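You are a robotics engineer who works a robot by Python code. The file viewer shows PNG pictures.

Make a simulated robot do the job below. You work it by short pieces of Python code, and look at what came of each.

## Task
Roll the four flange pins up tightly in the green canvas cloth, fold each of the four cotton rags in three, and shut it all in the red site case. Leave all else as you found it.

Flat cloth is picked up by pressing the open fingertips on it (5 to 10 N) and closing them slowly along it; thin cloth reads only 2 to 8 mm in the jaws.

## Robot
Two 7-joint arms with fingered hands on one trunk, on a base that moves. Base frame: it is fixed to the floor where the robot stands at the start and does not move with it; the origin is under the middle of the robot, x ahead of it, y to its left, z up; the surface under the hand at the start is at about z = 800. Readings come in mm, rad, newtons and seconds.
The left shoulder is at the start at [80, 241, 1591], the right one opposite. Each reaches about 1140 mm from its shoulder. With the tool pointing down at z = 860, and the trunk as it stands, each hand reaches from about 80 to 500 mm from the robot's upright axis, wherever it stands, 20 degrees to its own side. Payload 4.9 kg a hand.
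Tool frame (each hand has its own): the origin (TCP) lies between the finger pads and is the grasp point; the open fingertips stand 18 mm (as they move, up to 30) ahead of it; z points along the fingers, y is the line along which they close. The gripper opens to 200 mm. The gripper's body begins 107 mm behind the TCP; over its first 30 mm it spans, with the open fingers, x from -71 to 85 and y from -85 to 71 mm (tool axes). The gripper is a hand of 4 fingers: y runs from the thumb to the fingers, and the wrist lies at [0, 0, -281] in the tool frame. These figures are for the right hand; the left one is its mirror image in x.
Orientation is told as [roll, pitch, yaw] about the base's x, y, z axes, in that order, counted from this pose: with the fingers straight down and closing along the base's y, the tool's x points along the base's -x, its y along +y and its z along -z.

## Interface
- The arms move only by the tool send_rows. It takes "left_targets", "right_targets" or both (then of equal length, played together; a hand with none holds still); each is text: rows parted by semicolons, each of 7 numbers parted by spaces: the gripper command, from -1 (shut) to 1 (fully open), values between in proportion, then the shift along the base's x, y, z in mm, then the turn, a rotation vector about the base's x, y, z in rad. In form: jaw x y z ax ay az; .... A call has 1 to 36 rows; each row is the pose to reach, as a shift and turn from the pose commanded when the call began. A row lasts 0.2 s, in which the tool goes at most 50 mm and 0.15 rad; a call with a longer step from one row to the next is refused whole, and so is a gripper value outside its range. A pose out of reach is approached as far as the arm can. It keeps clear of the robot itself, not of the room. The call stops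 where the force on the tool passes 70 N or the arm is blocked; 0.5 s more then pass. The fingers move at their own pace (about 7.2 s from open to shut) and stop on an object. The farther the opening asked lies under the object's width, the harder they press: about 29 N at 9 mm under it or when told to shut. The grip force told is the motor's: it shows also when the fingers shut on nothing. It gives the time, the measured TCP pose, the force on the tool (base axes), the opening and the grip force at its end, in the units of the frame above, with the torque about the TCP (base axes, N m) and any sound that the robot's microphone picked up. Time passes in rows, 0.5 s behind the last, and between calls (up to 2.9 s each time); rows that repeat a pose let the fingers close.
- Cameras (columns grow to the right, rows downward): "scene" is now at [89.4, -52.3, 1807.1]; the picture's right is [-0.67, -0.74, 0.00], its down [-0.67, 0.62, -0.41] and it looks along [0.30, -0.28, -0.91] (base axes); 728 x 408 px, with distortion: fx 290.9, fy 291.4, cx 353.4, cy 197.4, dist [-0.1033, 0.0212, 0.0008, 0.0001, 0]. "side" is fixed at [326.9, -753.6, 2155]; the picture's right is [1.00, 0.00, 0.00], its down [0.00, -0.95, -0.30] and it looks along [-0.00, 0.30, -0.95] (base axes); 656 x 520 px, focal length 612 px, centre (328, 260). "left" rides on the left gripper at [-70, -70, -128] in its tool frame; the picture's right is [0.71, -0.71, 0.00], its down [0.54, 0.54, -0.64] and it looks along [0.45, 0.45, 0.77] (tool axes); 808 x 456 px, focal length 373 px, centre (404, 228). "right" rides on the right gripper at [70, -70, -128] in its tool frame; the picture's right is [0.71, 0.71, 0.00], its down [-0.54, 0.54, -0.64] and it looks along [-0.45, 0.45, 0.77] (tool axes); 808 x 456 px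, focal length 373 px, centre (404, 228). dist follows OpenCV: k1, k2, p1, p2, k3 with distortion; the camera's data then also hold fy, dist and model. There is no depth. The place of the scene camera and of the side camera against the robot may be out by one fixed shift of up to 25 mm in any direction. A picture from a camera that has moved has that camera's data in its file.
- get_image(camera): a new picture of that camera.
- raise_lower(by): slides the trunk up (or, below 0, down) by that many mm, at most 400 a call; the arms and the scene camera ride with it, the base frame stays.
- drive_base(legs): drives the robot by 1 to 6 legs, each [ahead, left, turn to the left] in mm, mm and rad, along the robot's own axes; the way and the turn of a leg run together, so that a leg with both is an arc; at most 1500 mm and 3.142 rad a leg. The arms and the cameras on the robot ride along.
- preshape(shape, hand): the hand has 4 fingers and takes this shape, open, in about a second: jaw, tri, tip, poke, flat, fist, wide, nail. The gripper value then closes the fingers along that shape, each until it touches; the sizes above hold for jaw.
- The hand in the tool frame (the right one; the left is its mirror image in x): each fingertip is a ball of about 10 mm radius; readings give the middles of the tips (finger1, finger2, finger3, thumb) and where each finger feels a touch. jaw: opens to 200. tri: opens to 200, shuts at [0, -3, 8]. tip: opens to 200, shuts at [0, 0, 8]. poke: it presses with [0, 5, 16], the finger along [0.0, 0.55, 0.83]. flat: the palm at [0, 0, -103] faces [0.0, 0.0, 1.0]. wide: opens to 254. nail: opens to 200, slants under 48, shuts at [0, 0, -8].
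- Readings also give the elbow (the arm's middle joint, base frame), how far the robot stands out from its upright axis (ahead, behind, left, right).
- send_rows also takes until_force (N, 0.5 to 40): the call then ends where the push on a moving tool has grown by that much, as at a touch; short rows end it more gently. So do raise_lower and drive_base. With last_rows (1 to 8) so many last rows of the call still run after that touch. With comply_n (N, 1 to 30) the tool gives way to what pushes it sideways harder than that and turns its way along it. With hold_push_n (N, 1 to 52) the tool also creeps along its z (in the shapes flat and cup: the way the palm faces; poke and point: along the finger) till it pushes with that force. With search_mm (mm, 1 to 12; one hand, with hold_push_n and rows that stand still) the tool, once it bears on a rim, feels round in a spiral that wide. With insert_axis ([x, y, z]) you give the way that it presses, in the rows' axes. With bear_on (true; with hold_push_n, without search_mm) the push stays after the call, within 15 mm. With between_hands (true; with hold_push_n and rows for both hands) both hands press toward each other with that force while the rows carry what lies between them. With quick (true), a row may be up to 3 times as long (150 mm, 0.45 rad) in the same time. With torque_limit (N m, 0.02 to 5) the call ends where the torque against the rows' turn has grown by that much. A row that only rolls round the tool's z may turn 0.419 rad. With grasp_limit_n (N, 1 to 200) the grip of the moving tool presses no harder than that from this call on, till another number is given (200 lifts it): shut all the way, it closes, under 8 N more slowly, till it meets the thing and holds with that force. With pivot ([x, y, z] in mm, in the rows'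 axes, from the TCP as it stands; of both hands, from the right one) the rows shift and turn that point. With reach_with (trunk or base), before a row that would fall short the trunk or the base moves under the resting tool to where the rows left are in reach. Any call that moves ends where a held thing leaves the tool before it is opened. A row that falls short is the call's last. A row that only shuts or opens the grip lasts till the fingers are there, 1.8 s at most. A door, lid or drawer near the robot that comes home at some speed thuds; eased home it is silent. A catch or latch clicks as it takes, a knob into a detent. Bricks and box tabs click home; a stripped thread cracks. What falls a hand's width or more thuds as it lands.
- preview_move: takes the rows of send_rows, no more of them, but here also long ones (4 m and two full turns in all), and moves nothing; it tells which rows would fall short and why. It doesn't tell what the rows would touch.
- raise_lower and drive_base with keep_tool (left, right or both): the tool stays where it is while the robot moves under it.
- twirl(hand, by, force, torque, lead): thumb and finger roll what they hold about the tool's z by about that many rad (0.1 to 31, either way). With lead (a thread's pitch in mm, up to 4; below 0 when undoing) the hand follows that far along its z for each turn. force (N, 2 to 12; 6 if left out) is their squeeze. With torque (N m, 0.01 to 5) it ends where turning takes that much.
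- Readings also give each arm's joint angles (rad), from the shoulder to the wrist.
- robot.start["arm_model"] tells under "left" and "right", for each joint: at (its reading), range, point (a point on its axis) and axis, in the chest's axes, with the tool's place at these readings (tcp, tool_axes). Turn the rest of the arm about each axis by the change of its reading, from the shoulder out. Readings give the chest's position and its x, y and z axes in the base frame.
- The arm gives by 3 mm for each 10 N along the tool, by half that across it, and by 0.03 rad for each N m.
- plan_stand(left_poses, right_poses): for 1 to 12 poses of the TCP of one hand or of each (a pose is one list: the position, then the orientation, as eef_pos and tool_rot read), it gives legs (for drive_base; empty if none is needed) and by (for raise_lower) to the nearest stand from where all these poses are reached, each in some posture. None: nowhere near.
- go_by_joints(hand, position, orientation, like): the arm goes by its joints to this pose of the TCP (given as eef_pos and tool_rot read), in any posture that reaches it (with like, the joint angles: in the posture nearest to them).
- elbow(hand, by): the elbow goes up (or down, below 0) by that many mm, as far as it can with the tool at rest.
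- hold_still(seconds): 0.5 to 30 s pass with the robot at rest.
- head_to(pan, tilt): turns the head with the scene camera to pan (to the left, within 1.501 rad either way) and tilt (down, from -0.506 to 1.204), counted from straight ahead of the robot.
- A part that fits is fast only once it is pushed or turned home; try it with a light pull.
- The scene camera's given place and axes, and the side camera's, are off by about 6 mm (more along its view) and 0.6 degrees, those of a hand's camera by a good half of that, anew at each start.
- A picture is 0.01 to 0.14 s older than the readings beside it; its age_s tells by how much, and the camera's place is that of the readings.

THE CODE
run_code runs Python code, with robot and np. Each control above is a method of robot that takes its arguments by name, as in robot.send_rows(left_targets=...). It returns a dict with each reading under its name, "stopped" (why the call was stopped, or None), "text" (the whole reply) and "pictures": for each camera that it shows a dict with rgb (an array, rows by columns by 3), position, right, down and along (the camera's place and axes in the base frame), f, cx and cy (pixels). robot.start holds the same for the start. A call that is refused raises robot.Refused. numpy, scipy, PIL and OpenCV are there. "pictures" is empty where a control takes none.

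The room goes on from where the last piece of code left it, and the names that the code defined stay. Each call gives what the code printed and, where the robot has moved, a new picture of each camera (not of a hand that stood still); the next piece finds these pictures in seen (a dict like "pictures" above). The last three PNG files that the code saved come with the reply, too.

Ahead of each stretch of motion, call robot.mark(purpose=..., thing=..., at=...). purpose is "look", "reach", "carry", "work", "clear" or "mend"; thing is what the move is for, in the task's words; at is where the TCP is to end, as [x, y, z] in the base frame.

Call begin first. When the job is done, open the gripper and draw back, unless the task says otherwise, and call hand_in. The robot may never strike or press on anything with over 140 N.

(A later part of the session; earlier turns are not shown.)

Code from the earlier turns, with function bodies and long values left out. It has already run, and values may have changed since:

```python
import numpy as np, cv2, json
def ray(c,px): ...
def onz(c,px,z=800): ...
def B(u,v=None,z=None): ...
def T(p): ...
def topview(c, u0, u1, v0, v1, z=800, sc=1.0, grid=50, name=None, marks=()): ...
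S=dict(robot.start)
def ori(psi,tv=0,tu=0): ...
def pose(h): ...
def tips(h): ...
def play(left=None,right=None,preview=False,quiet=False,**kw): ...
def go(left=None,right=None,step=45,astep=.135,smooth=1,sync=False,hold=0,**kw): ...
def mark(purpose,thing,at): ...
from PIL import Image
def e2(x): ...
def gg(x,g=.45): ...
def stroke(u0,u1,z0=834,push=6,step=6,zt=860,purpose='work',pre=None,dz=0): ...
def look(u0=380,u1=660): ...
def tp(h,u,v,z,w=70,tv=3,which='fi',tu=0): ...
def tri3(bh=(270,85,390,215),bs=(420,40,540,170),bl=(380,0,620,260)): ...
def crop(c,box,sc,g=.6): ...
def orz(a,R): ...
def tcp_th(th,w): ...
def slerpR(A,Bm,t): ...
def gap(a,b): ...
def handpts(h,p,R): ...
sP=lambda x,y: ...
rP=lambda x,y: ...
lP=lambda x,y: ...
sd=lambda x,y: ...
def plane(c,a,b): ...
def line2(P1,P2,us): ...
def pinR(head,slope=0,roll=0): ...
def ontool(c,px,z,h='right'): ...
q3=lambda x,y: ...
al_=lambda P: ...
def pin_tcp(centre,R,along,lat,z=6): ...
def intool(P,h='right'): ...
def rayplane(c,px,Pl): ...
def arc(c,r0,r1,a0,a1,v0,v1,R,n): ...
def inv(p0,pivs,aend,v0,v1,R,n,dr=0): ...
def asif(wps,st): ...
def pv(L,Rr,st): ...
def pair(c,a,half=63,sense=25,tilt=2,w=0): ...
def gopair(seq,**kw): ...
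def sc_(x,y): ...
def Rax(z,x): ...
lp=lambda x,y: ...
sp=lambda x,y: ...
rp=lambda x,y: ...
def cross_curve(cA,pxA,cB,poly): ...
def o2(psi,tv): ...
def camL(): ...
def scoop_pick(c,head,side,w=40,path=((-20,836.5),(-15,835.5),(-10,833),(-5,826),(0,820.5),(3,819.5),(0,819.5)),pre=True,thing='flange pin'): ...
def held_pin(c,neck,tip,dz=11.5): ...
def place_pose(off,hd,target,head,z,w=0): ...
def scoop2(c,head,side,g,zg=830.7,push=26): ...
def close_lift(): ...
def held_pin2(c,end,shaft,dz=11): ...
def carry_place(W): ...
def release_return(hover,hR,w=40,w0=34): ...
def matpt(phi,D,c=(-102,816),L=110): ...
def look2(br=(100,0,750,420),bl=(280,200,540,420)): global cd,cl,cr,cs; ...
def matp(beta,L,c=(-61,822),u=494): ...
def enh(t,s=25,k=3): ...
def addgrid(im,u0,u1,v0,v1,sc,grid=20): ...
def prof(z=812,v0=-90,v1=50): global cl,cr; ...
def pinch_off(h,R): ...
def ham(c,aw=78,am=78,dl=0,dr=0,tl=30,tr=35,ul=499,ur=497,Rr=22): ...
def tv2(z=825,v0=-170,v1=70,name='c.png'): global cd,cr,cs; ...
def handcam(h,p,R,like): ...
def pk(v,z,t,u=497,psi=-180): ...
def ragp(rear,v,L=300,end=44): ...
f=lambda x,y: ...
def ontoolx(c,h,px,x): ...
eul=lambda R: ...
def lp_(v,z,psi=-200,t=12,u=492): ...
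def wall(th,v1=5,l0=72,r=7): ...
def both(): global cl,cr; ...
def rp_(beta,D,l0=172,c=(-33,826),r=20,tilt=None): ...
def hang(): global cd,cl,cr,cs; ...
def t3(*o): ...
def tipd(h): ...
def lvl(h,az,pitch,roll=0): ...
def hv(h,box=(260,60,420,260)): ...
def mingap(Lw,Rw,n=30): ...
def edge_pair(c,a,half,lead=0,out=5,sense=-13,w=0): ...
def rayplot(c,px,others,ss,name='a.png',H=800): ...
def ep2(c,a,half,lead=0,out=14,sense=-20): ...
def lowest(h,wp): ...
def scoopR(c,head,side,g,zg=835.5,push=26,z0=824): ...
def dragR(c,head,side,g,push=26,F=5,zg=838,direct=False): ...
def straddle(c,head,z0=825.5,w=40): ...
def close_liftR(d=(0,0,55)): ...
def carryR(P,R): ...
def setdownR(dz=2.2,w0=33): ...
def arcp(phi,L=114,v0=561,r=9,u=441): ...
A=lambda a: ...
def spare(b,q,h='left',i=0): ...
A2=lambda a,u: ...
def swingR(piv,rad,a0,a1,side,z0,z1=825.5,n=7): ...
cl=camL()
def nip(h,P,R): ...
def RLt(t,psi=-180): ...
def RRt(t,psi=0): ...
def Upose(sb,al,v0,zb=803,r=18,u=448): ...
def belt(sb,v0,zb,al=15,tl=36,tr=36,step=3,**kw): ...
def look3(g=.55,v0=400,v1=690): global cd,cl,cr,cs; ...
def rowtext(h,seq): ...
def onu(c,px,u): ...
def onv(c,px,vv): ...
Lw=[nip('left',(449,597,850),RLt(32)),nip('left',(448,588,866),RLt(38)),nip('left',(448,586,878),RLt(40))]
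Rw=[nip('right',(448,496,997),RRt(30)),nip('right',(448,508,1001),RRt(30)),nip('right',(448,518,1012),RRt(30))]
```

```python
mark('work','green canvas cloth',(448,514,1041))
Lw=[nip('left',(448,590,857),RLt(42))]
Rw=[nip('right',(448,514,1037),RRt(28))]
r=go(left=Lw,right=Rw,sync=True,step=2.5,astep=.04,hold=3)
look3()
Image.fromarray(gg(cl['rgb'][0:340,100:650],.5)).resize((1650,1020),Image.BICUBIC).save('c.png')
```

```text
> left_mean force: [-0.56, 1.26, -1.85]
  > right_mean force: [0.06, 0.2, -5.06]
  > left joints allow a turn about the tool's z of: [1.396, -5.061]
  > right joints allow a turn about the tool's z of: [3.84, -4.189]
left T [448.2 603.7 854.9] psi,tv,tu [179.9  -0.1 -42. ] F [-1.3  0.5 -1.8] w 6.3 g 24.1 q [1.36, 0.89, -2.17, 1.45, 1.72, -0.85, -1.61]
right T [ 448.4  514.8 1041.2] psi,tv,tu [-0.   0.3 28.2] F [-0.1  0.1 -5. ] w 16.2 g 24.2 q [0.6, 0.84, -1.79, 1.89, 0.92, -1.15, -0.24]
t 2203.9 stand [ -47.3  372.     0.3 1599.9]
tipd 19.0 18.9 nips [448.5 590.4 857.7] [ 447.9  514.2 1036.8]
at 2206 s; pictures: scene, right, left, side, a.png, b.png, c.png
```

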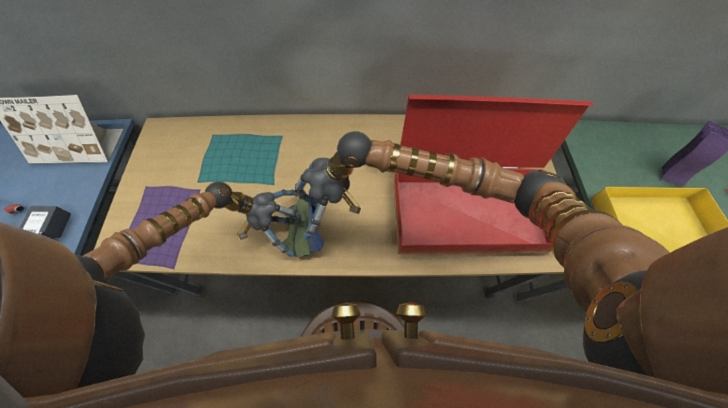

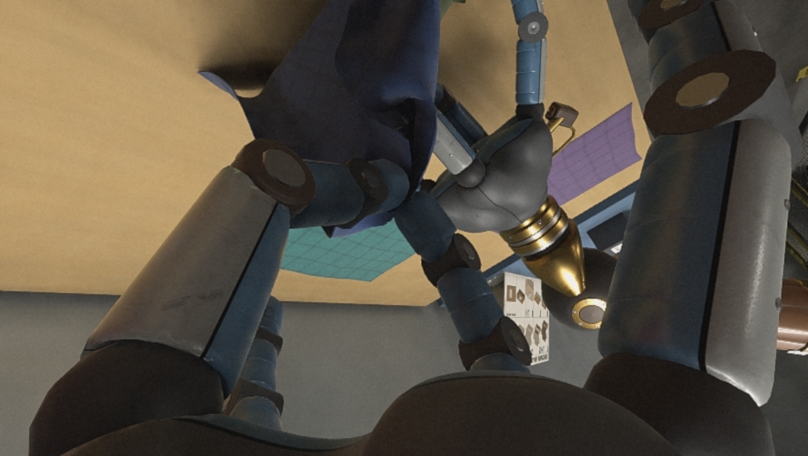

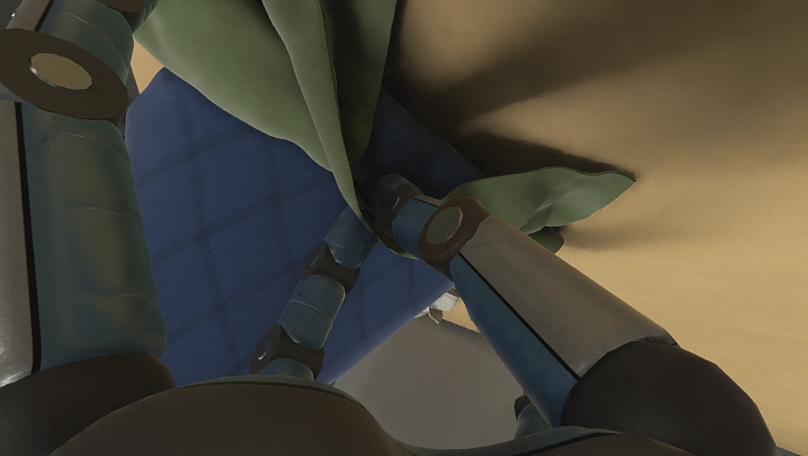

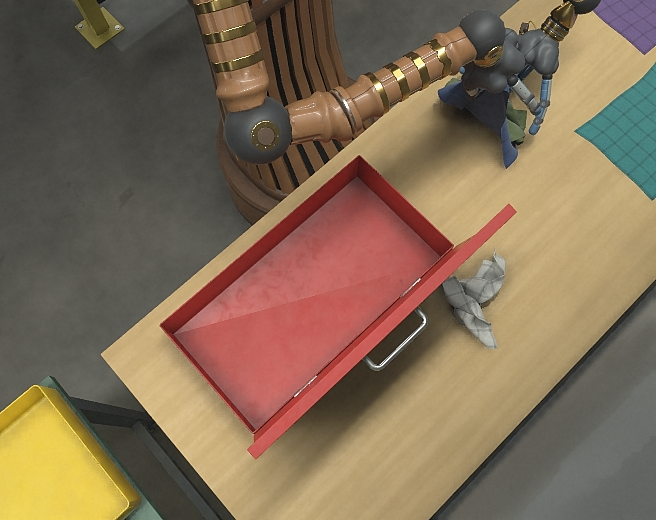

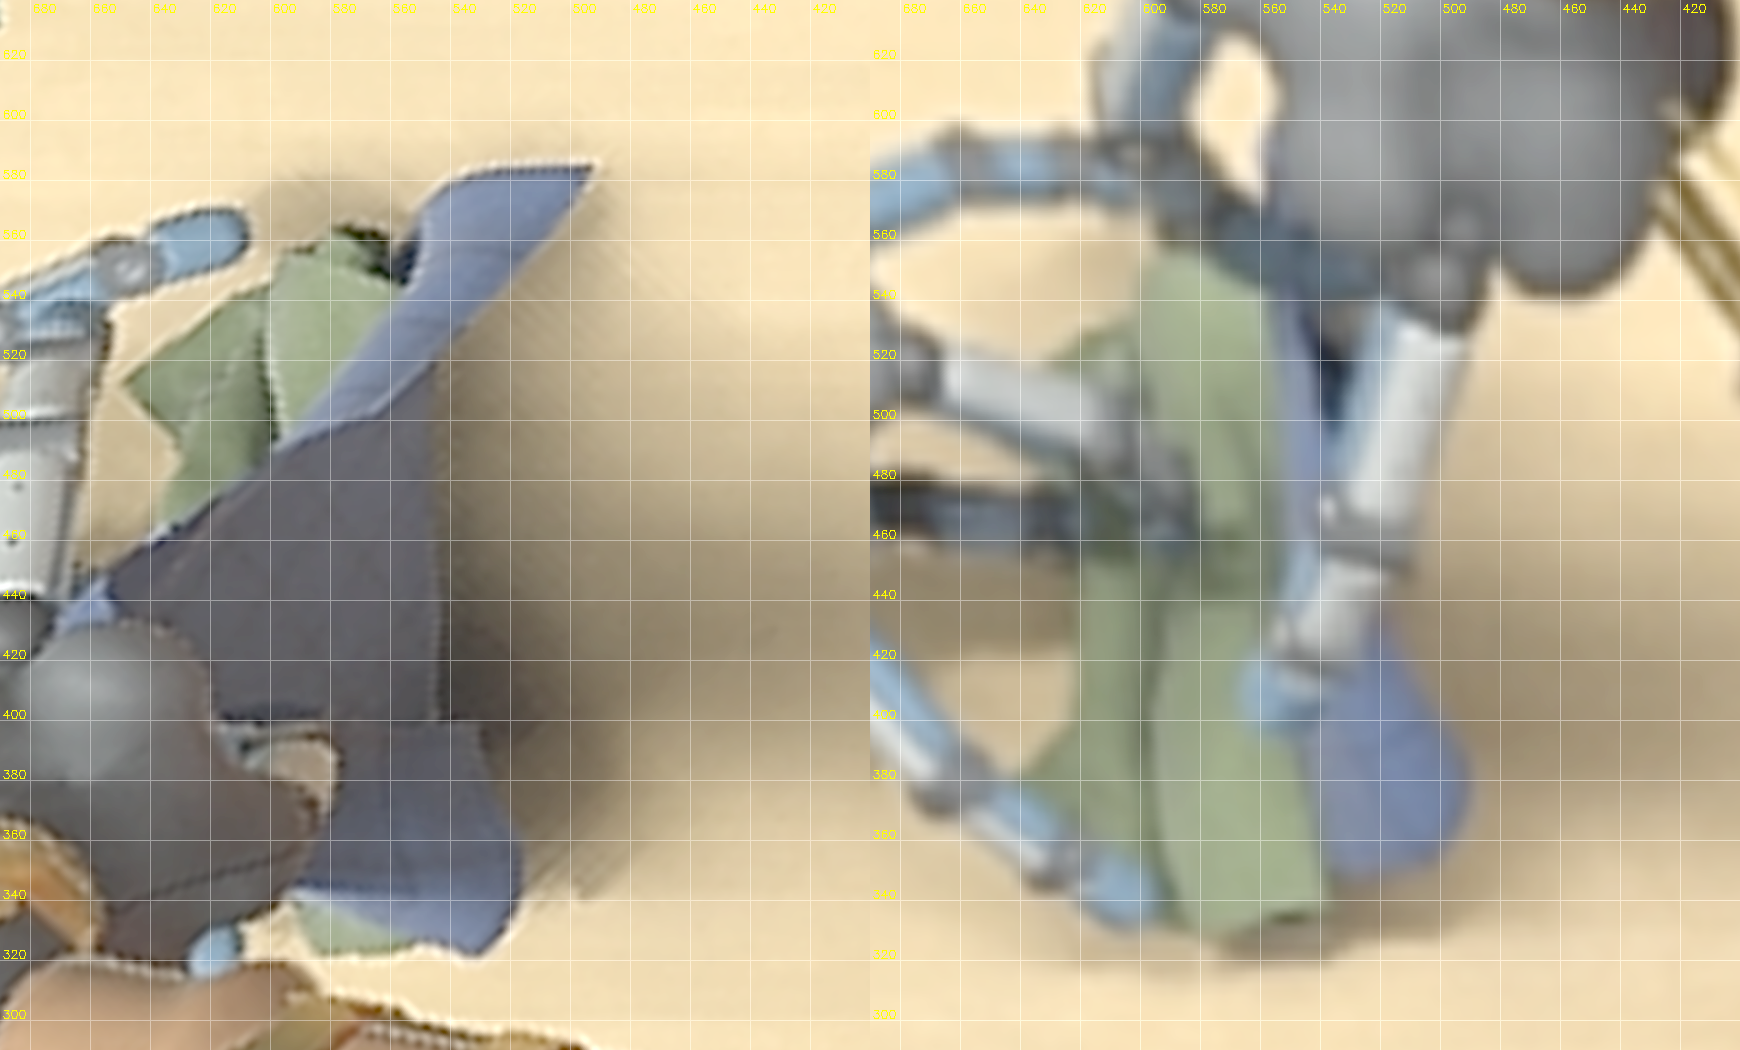

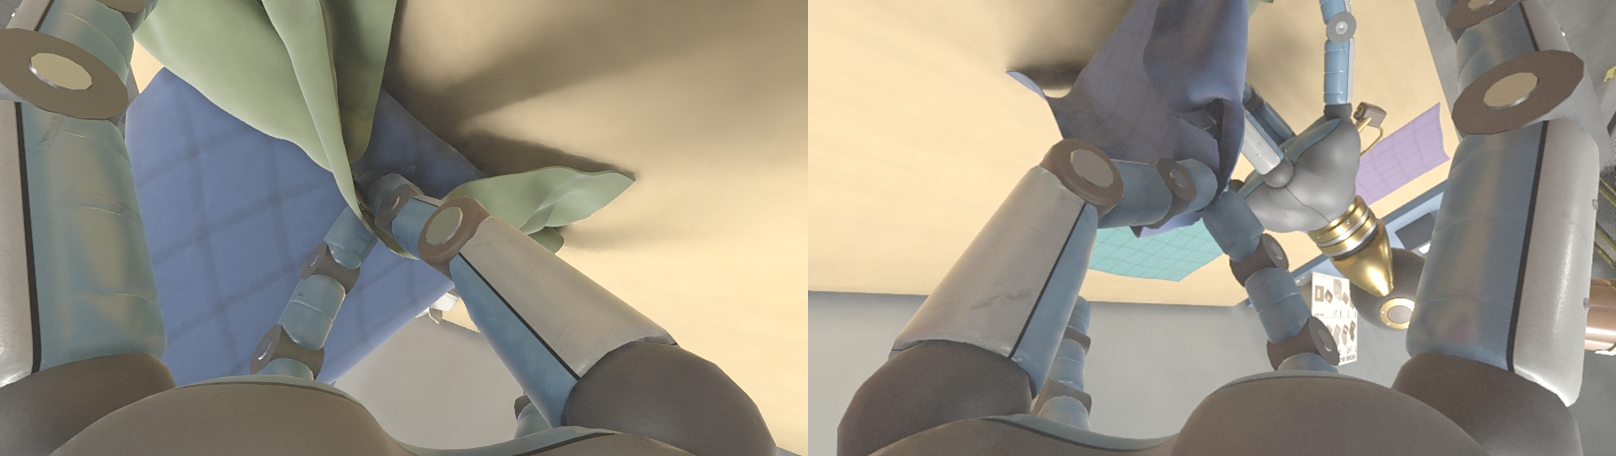

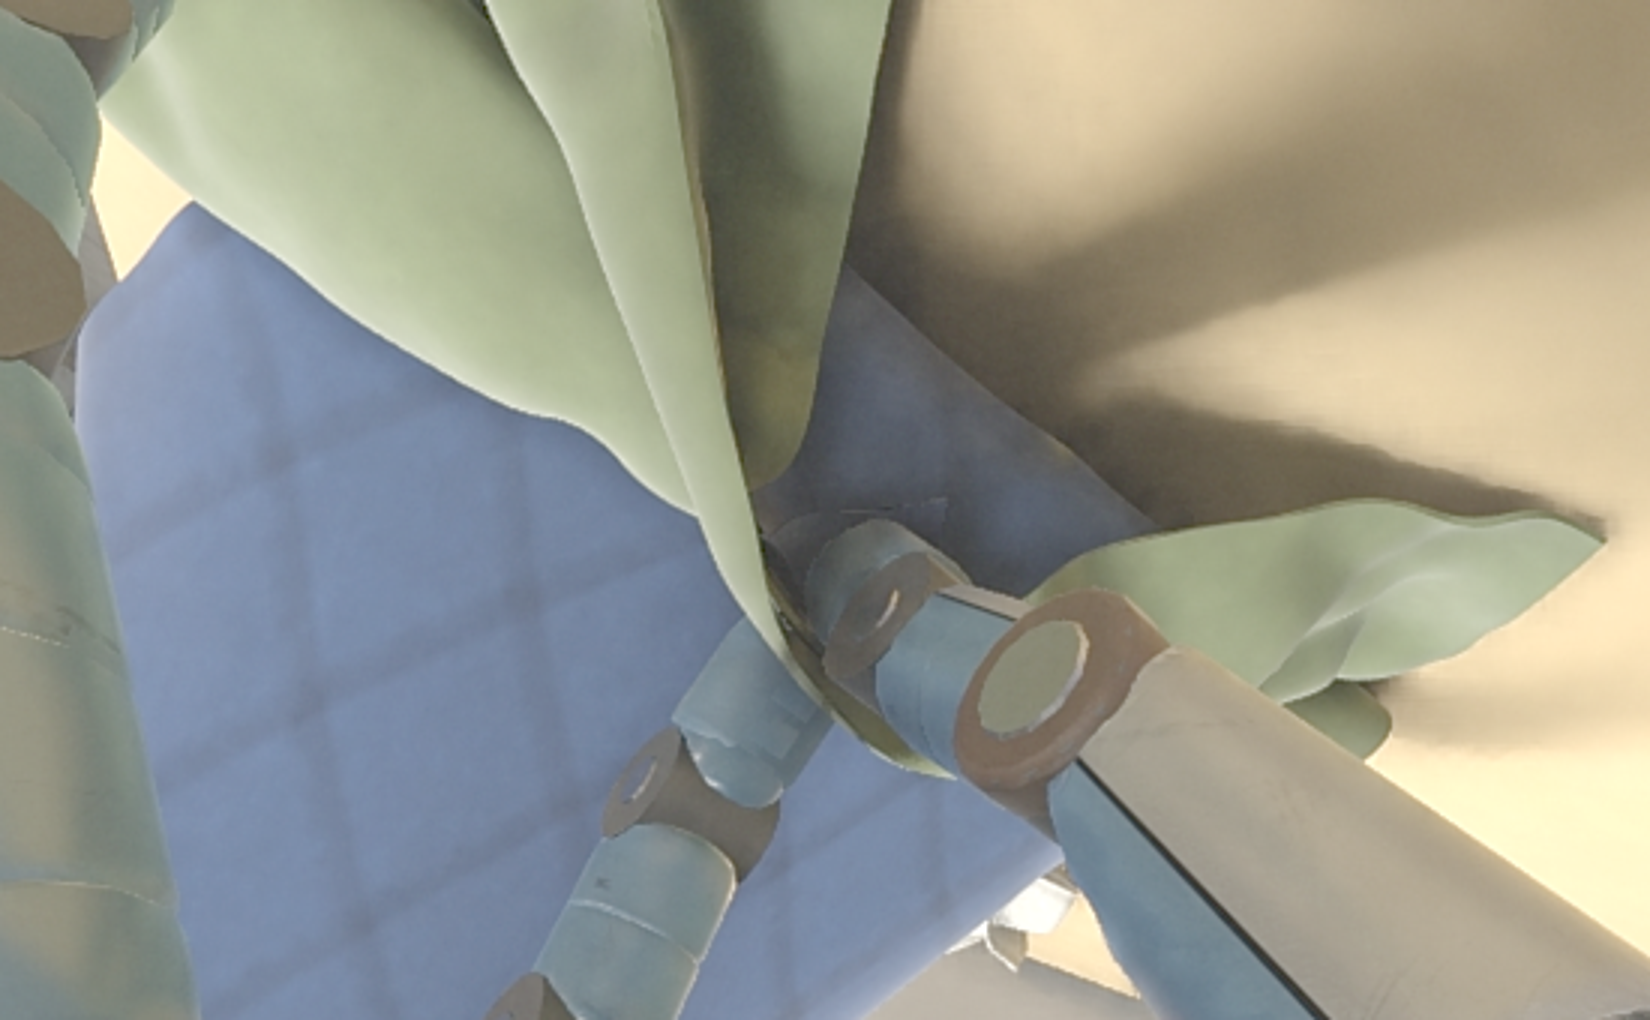

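```python
for px in [(275,138),(180,80),(133,38)]: print(px,[T(onz(cl,px,z)).round() for z in (835,845,855)])
mark('work','green canvas cloth',(448,638,822))
Lw=[nip('left',(448,597,856),RLt(42)),nip('left',(448,610,849),RLt(38)),nip('left',(448,620,836),RLt(32)),nip('left',(448,625,822),RLt(24))]
Rw=[nip('right',(448,520,1043),RRt(26)),nip('right',(448,532,1046),RRt(22)),nip('right',(448,545,1047),RRt(18)),nip('right',(448,555,1047),RRt(14))]
print(min(mingap(Lw,Rw)))
r=go(left=Lw,right=Rw,sync=True,step=3.5,astep=.04,hold=3)
look3(v0=440,v1=730)
Image.fromarray(gg(cl['rgb'][0:340,100:650],.5)).resize((1650,1020),Image.BICUBIC).save('c.png')
```

```text
(275, 138) [array([399., 520., 835.]), array([396., 552., 845.]), array([393., 584., 855.])]
(180, 80) [array([343., 498., 835.]), array([348., 533., 845.]), array([353., 569., 855.])]
(133, 38) [array([318., 509., 835.]), array([327., 542., 845.]), array([335., 576., 855.])]
(125, 234)
  > left_mean force: [-0.28, 0.65, 0.47]
  > right_mean force: [0.05, -1.08, -1.53]
  > left joints allow a turn about the tool's z of: [1.745, -4.538]
  > right joints allow a turn about the tool's z of: [3.491, -3.316]
left T [447.6 639.  823.5] psi,tv,tu [-179.9   -0.2  -24. ] F [-0.6  0.3  0.6] w 6.3 g 23.4 q [1.22, 1.01, -2.28, 1.54, 1.36, -0.72, -1.14]
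right T [ 448.   556.3 1051.9] psi,tv,tu [-0.3 -0.1 13.8] F [ 0.9 -0.8 -1.4] w 16.2 g 24.5 q [0.28, 0.93, -1.66, 1.78, 0.94, -1.38, -0.04]
t 2210.4 stand [ -47.3  372.     0.3 1600.3]
tipd 19.0 18.9 nips [447.9 625.4 822.1] [ 447.5  554.7 1047.7]
at 2216 s; pictures: scene, right, left, side, a.png, b.png, c.png
```

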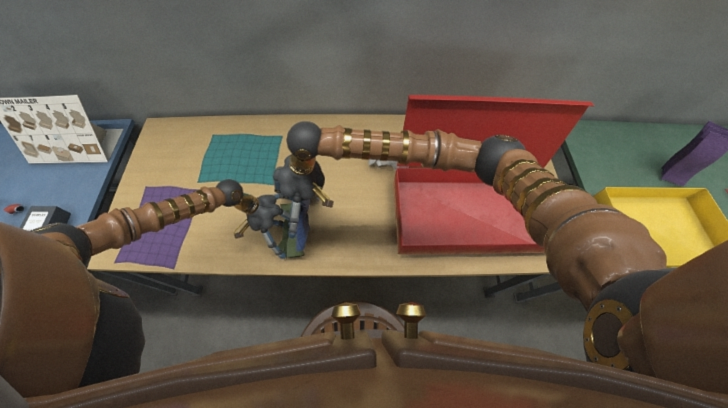

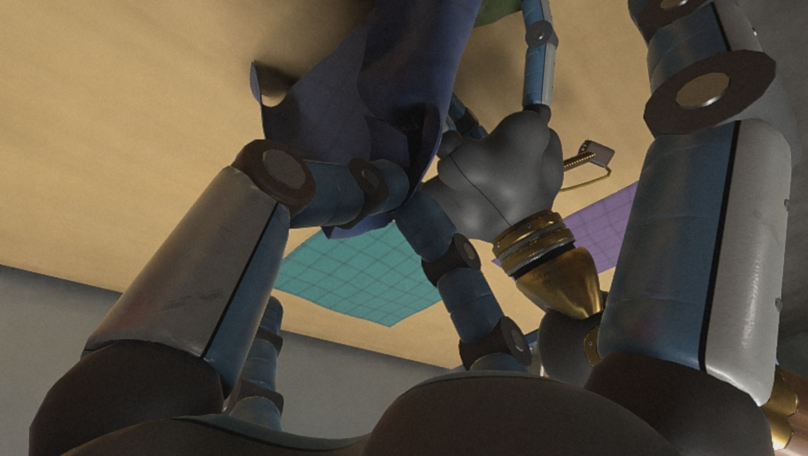

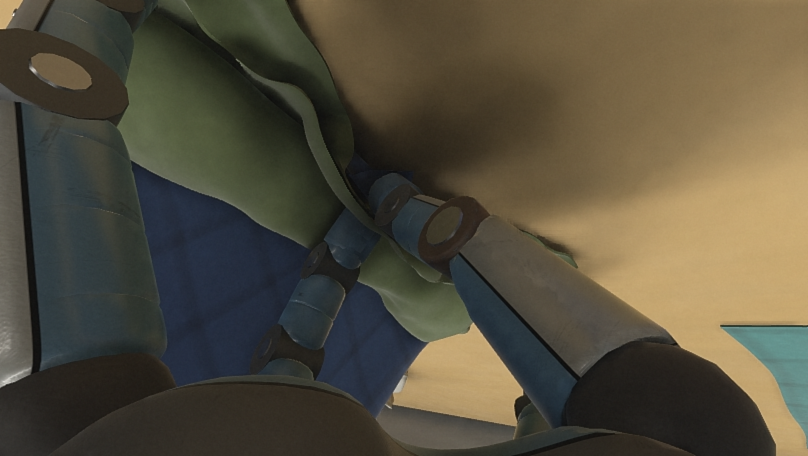

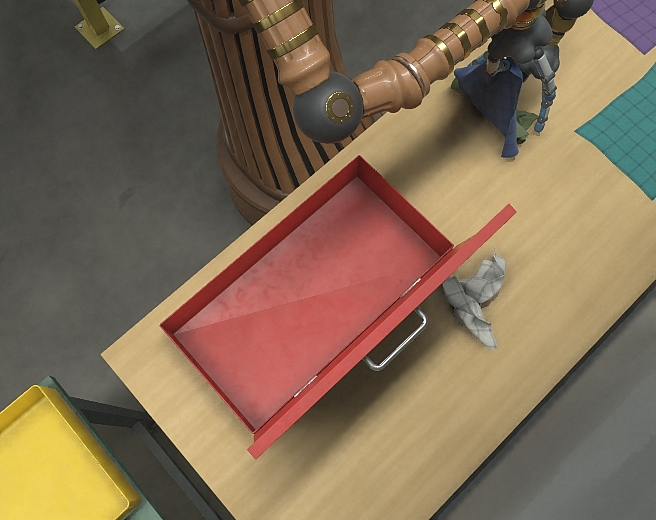

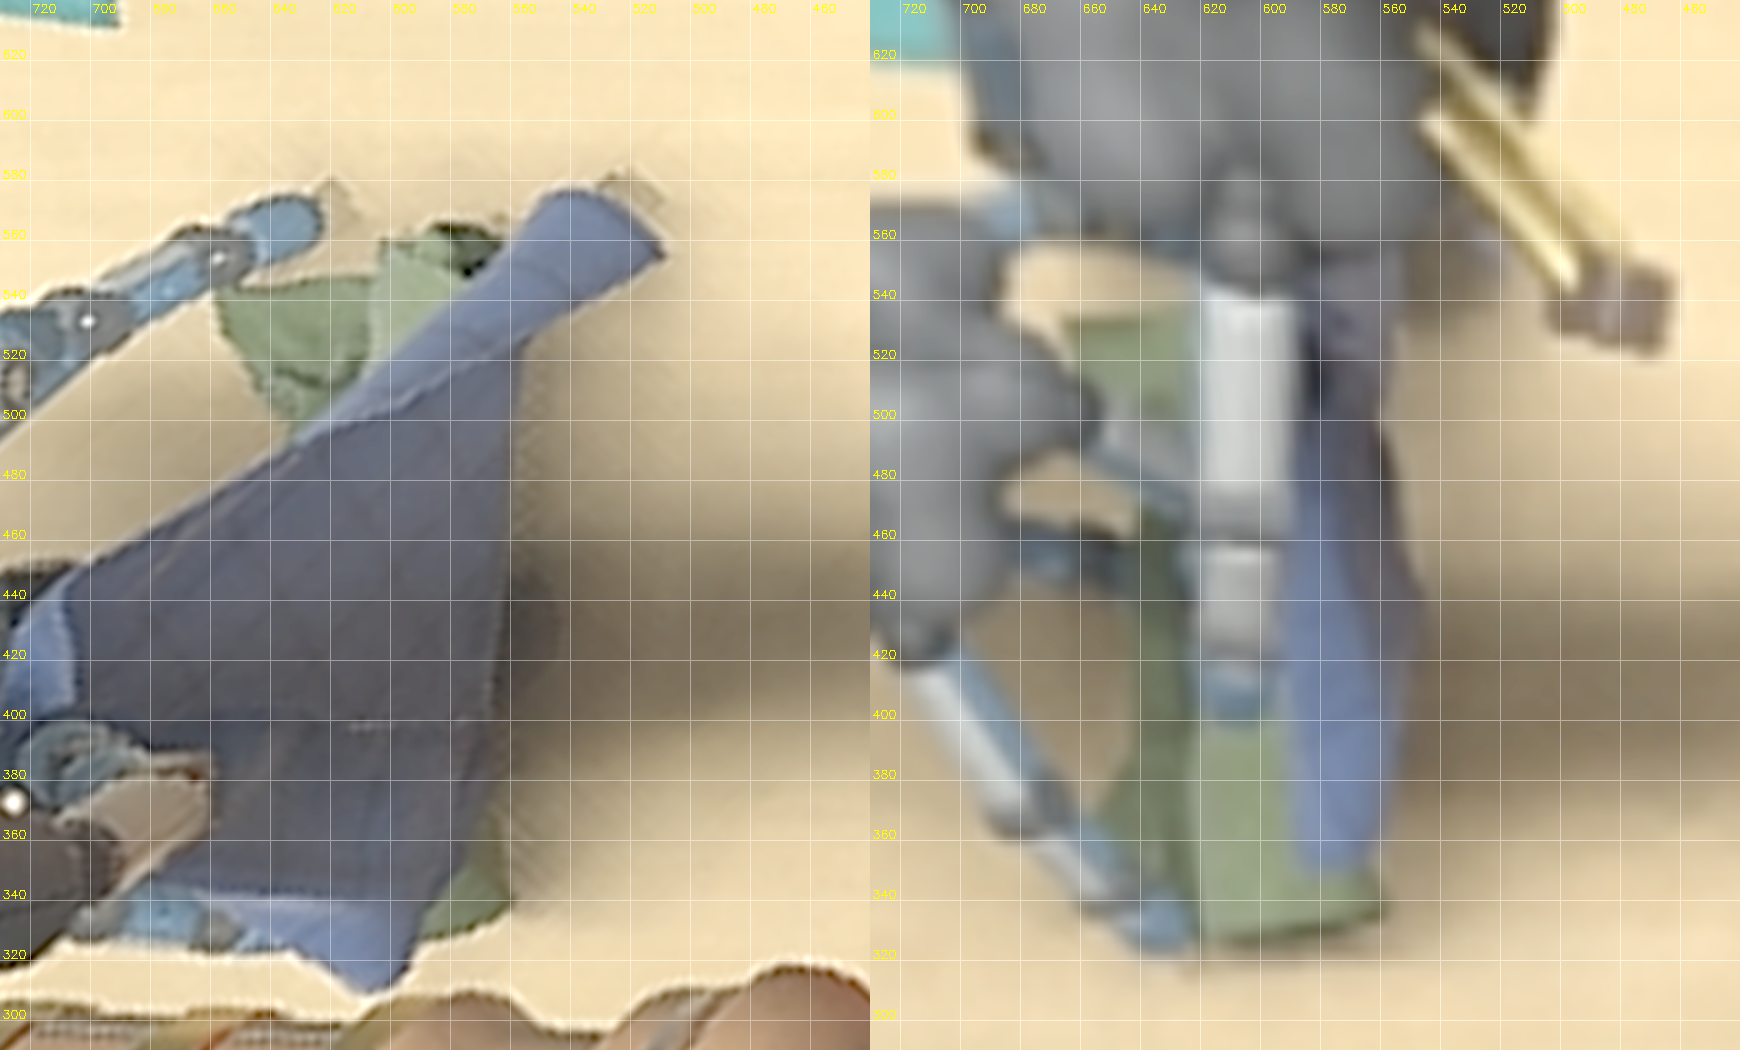

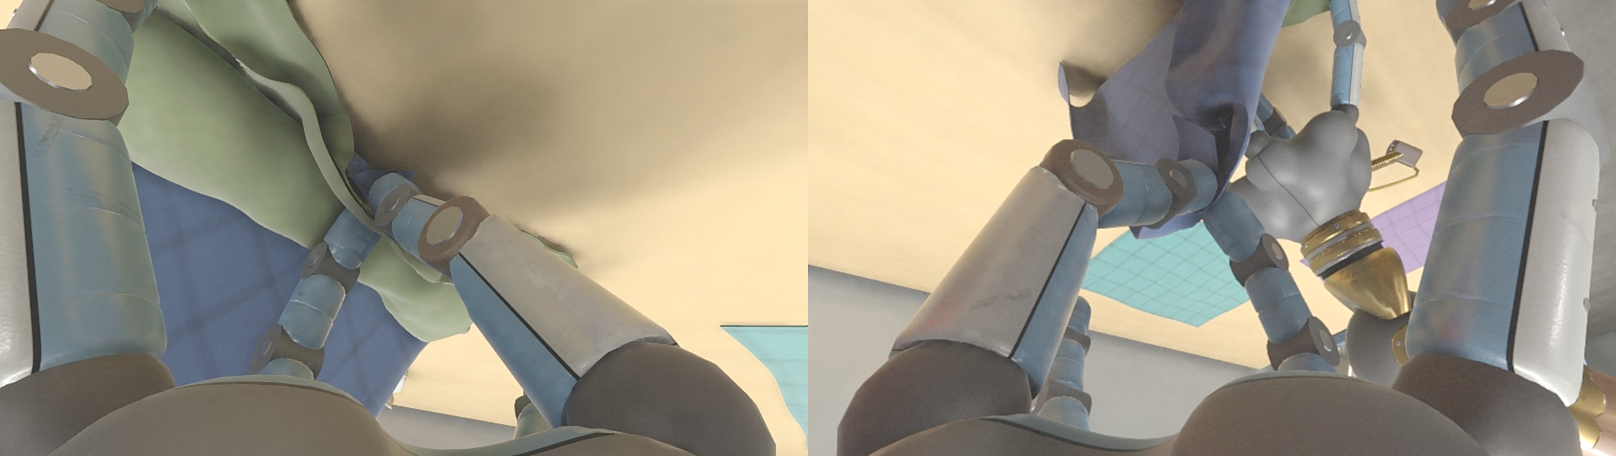

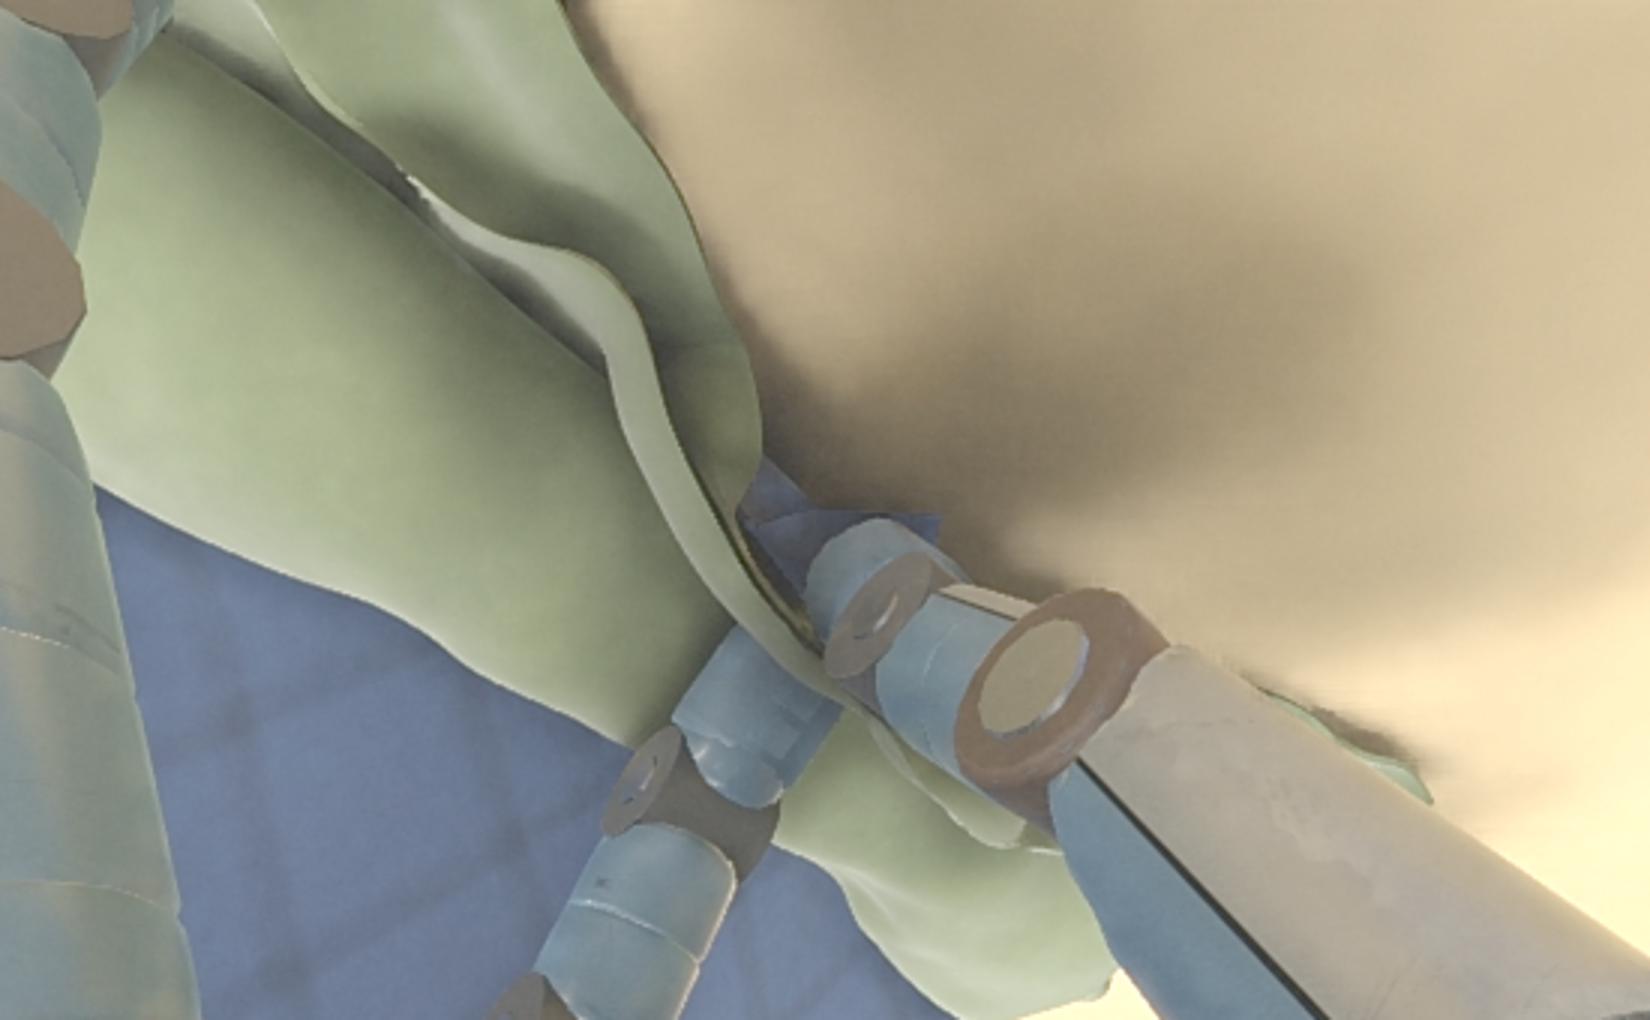

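```python
mark('clear','green canvas cloth',(448,700,860))
p,R=pose('left');p=T(p)
def ballpose(b,R,w,i=1):
    "TCP so that the inner (finger2) ball stands at b"
    off=T(B(np.array([500.,0,900]))+R@np.array([0,w/2+10,8.]))-np.array([500.,0,900]);return (np.array(b,float)-off,R,w)
W=[ballpose((448,617,829),RLt(22),14)]*3+[ballpose((448,622,826),RLt(17),14),ballpose((448,630,822),RLt(11),14),ballpose((448,639,818),RLt(5),14),ballpose((448,648,815.5),RLt(0),14)]+[ballpose((448,v,815),RLt(0),14) for v in (657,666,675,684,693,702)]
print([np.round(lowest('left',w),0) for w in W[2:7]])
play(left=W,quiet=True);print(T(S['left_force']))
r=go(left=[((448,725,845),RLt(0),14),((448,730,875),ori(-180),30)],step=15,hold=1)
look3(v0=470,v1=760)
Image.fromarray(gg(topview(cl,300,600,560,760,z=805,sc=3.4,grid=10),.55)).save('c.png')
```

```text
[array([824, 832, 825, 824]), array([823, 829, 823, 823]), array([821, 824, 821, 820]), array([818, 820, 819, 818]), array([817, 817, 818, 816])]
[-0.4  0.3 -0.8]
  > left joints allow a turn about the tool's z of: [2.618, -4.538]
left T [447.8 729.7 875.1] psi,tv,tu [-180.    0.   -0.] F [-1.1  2.3 -0.9] w 30.7 g 0.1 q [1.16, 1.19, -2.32, 1.75, 0.95, -0.99, -0.64]
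t 2220.5 stand [ -47.3  372.     0.3 1599.7]
tipd 50.2 18.9 nips [447.9 729.7 867. ] [ 447.4  554.7 1047.7]
at 2221 s; pictures: scene, left, side, a.png, b.png, c.png
```

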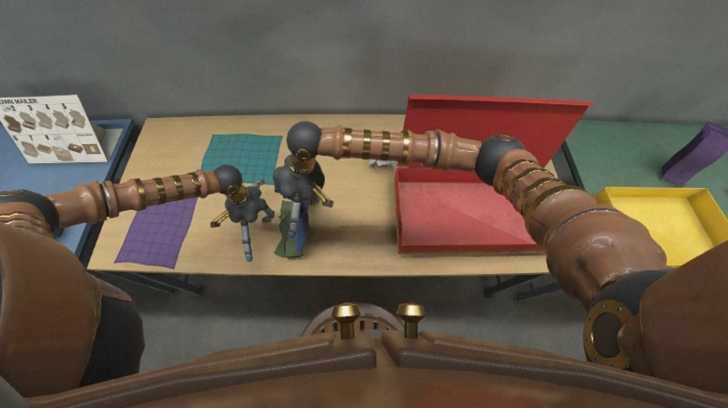

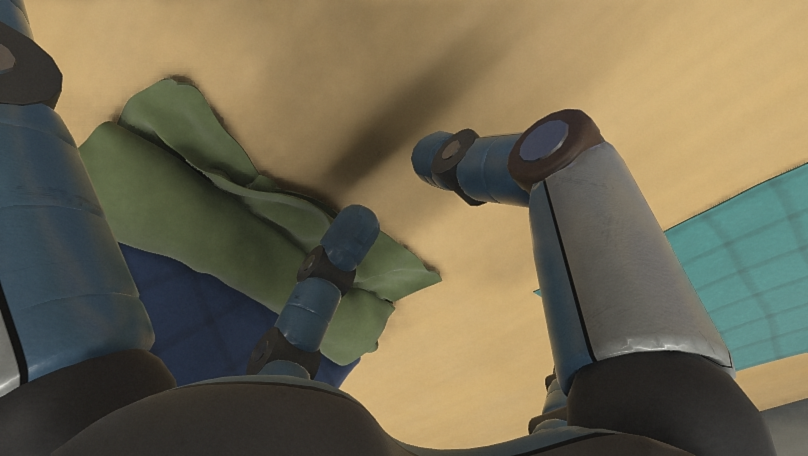

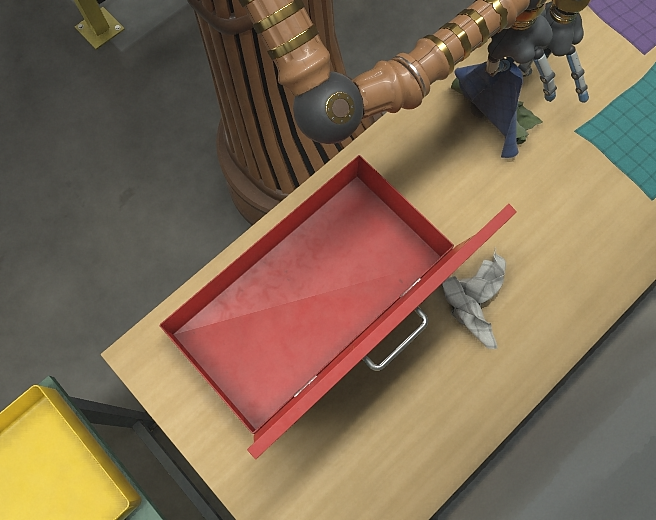

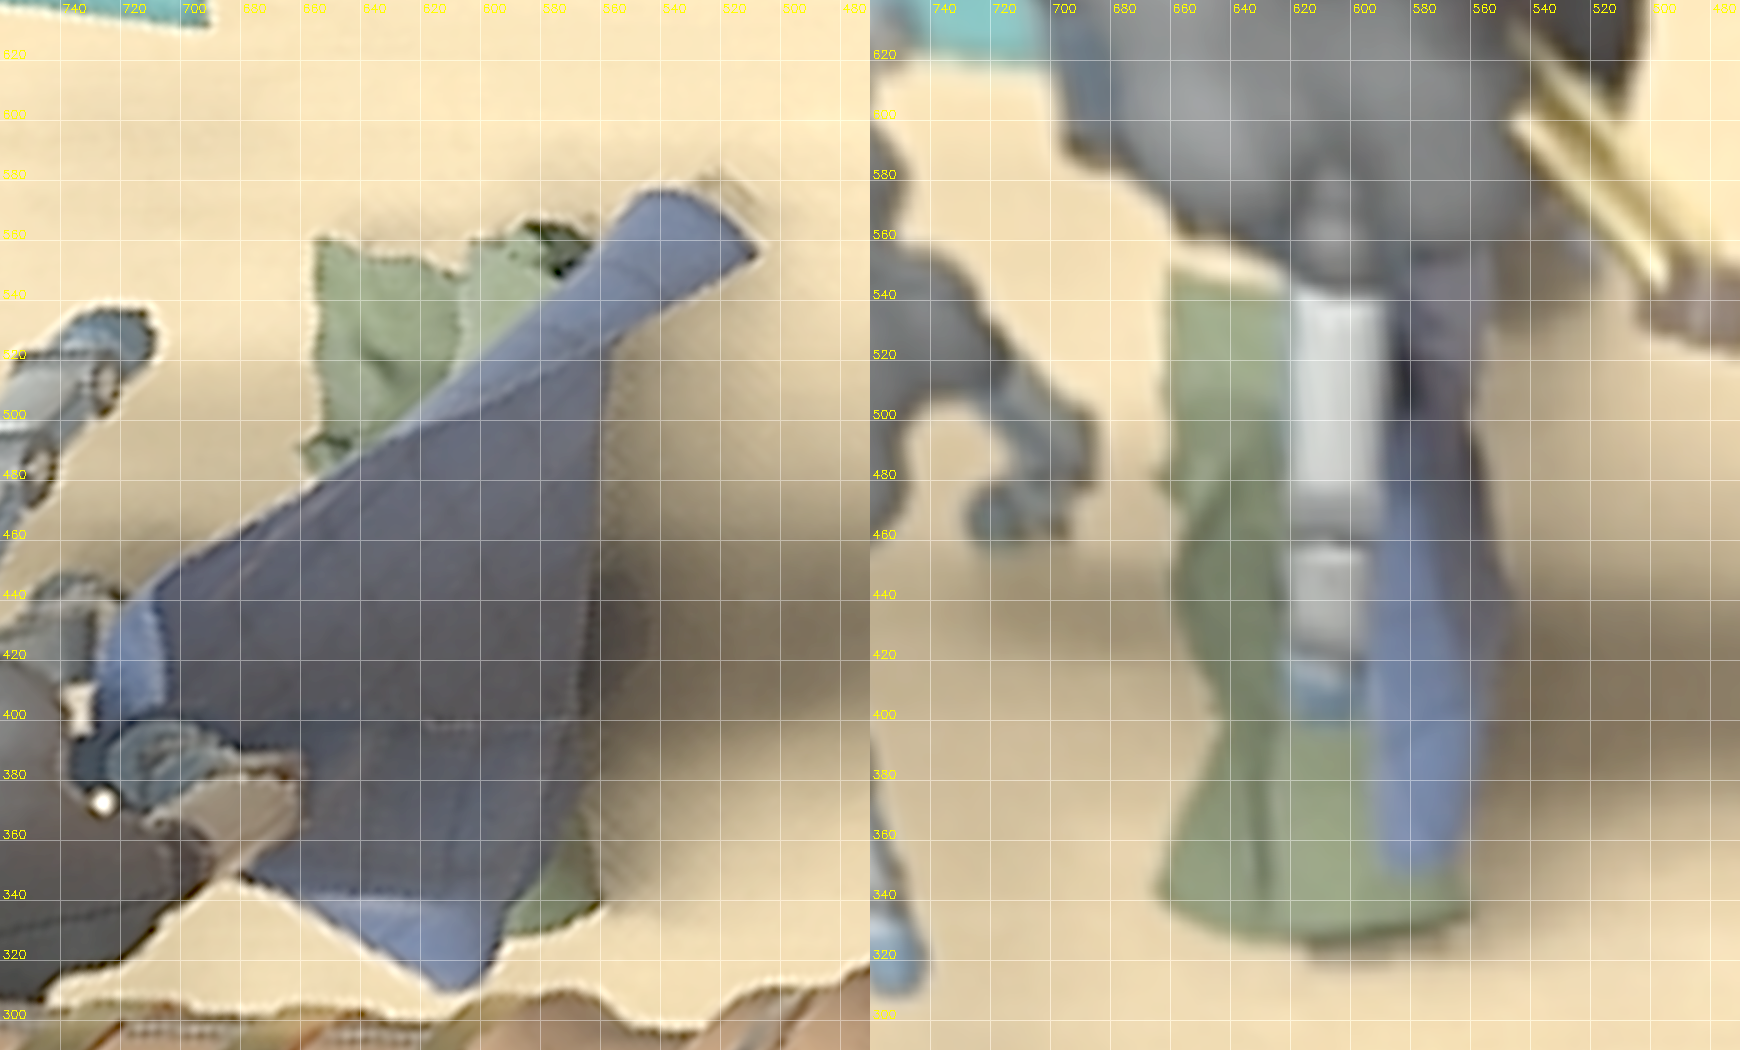

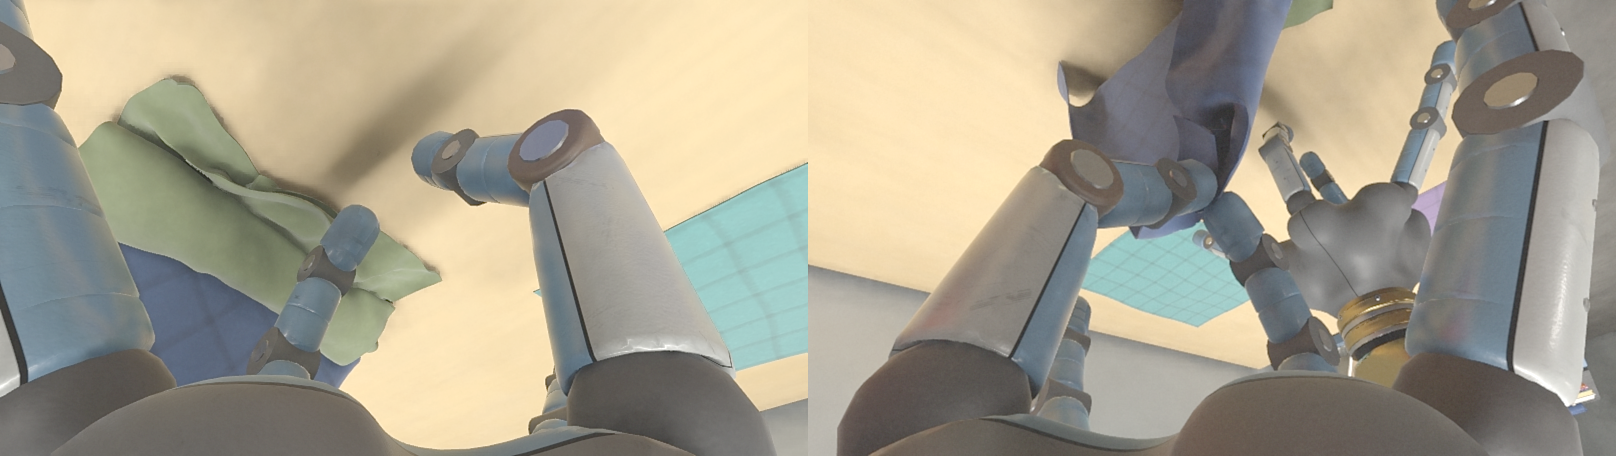

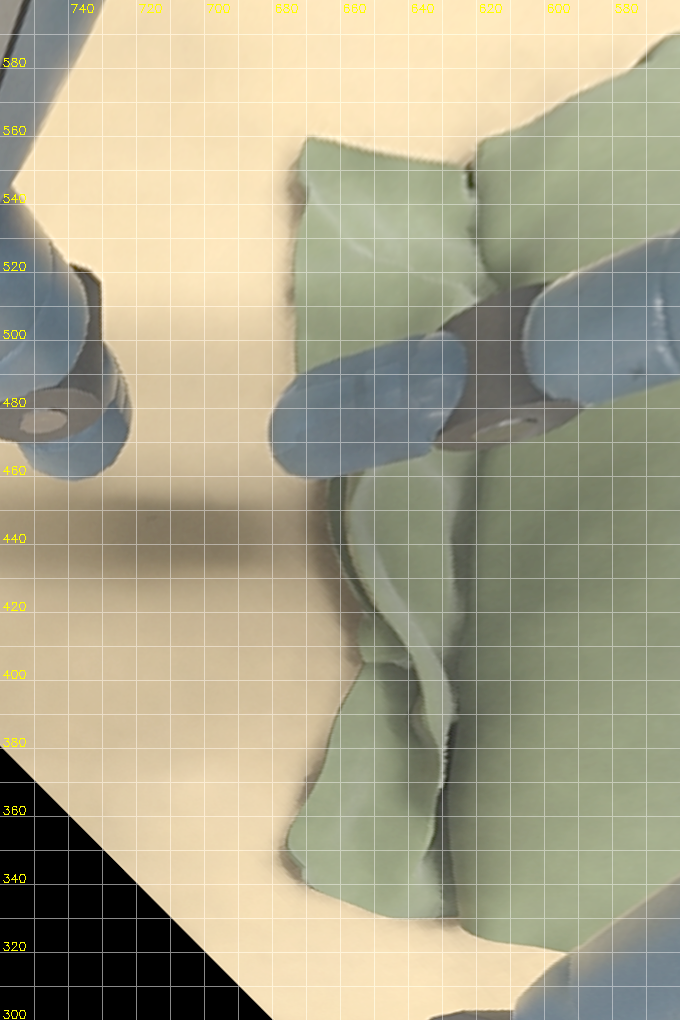

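```python
def campose(h,p,R):
    s=-1 if h=='left' else 1
    o=T(B(np.array(p,float))+R@np.array([70.*s,-70,-128]));a=T(B(np.array(p,float))+R@(np.array([70.*s,-70,-128])+100*np.array([-.45*s,.45,.77])))-o
    return o.round(),(a/100).round(2)
for p,R in [((235,650,885),ori(-135,-35,0)),((215,650,870),ori(-135,-45,0)),((225,660,880),ori(-150,-40,0))]:
    hp=handpts('left',np.array(p,float),R);print(campose('left',p,R),hp[::11].round())
    go(left=[((380,760,930),ori(-165,-10),40),(p,R,60)],preview=True)
```

```text
(array([ 80., 650., 933.]), array([ 1. ,  0. , -0.3])) [[143. 546. 837.]
 [254. 632. 889.]
 [312. 754. 955.]
 [225. 668. 868.]]
left hand would fall short: row 6, 7, 8, 9, 10 (row 6: joint 1, 3 at its end (1 is at the shoulder); short by 13.0 mm and 0.052 rad; another posture of the arm reaches the last pose; with reach_with the robot looks for a place from which the rows are in reach)
left fingertips at the last pose, as now bent (base frame): [[496.0, 270.0, 836.0], [635.0, 247.0, 889.0], [762.0, 288.0, 956.0], [641.0, 293.0, 869.0]]
(array([ 54., 650., 891.]), array([ 1. ,  0. , -0.1])) [[133. 546. 806.]
 [233. 632. 877.]
 [278. 754. 953.]
 [208. 668. 852.]]
left hand would fall short: row 6, 7, 8, 9, 10, 11 (row 6: joint 1, 3 at its end (1 is at the shoulder); short by 15.0 mm and 0.052 rad; another posture of the arm reaches the last pose; with reach_with the robot looks for a place from which the rows are in reach)
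left fingertips at the last pose, as now bent (base frame): [[489.0, 277.0, 806.0], [620.0, 263.0, 877.0], [739.0, 312.0, 953.0], [629.0, 305.0, 852.0]]
(array([ 69., 686., 917.]), array([ 1. , -0.2, -0.2])) [[120. 586. 809.]
 [240. 638. 882.]
 [313. 733. 972.]
 [221. 682. 866.]]
left hand would fall short: row 6, 7, 8, 9 (row 6: joint 1, 3 at its end (1 is at the shoulder); short by 43.0 mm and 0.122 rad; another posture of the arm reaches the last pose; with reach_with the robot looks for a place from which the rows are in reach)
left fingertips at the last pose, as now bent (base frame): [[510.0, 314.0, 809.0], [629.0, 262.0, 882.0], [748.0, 273.0, 972.0], [648.0, 306.0, 866.0]]
at 2221 s; pictures: scene, side
```

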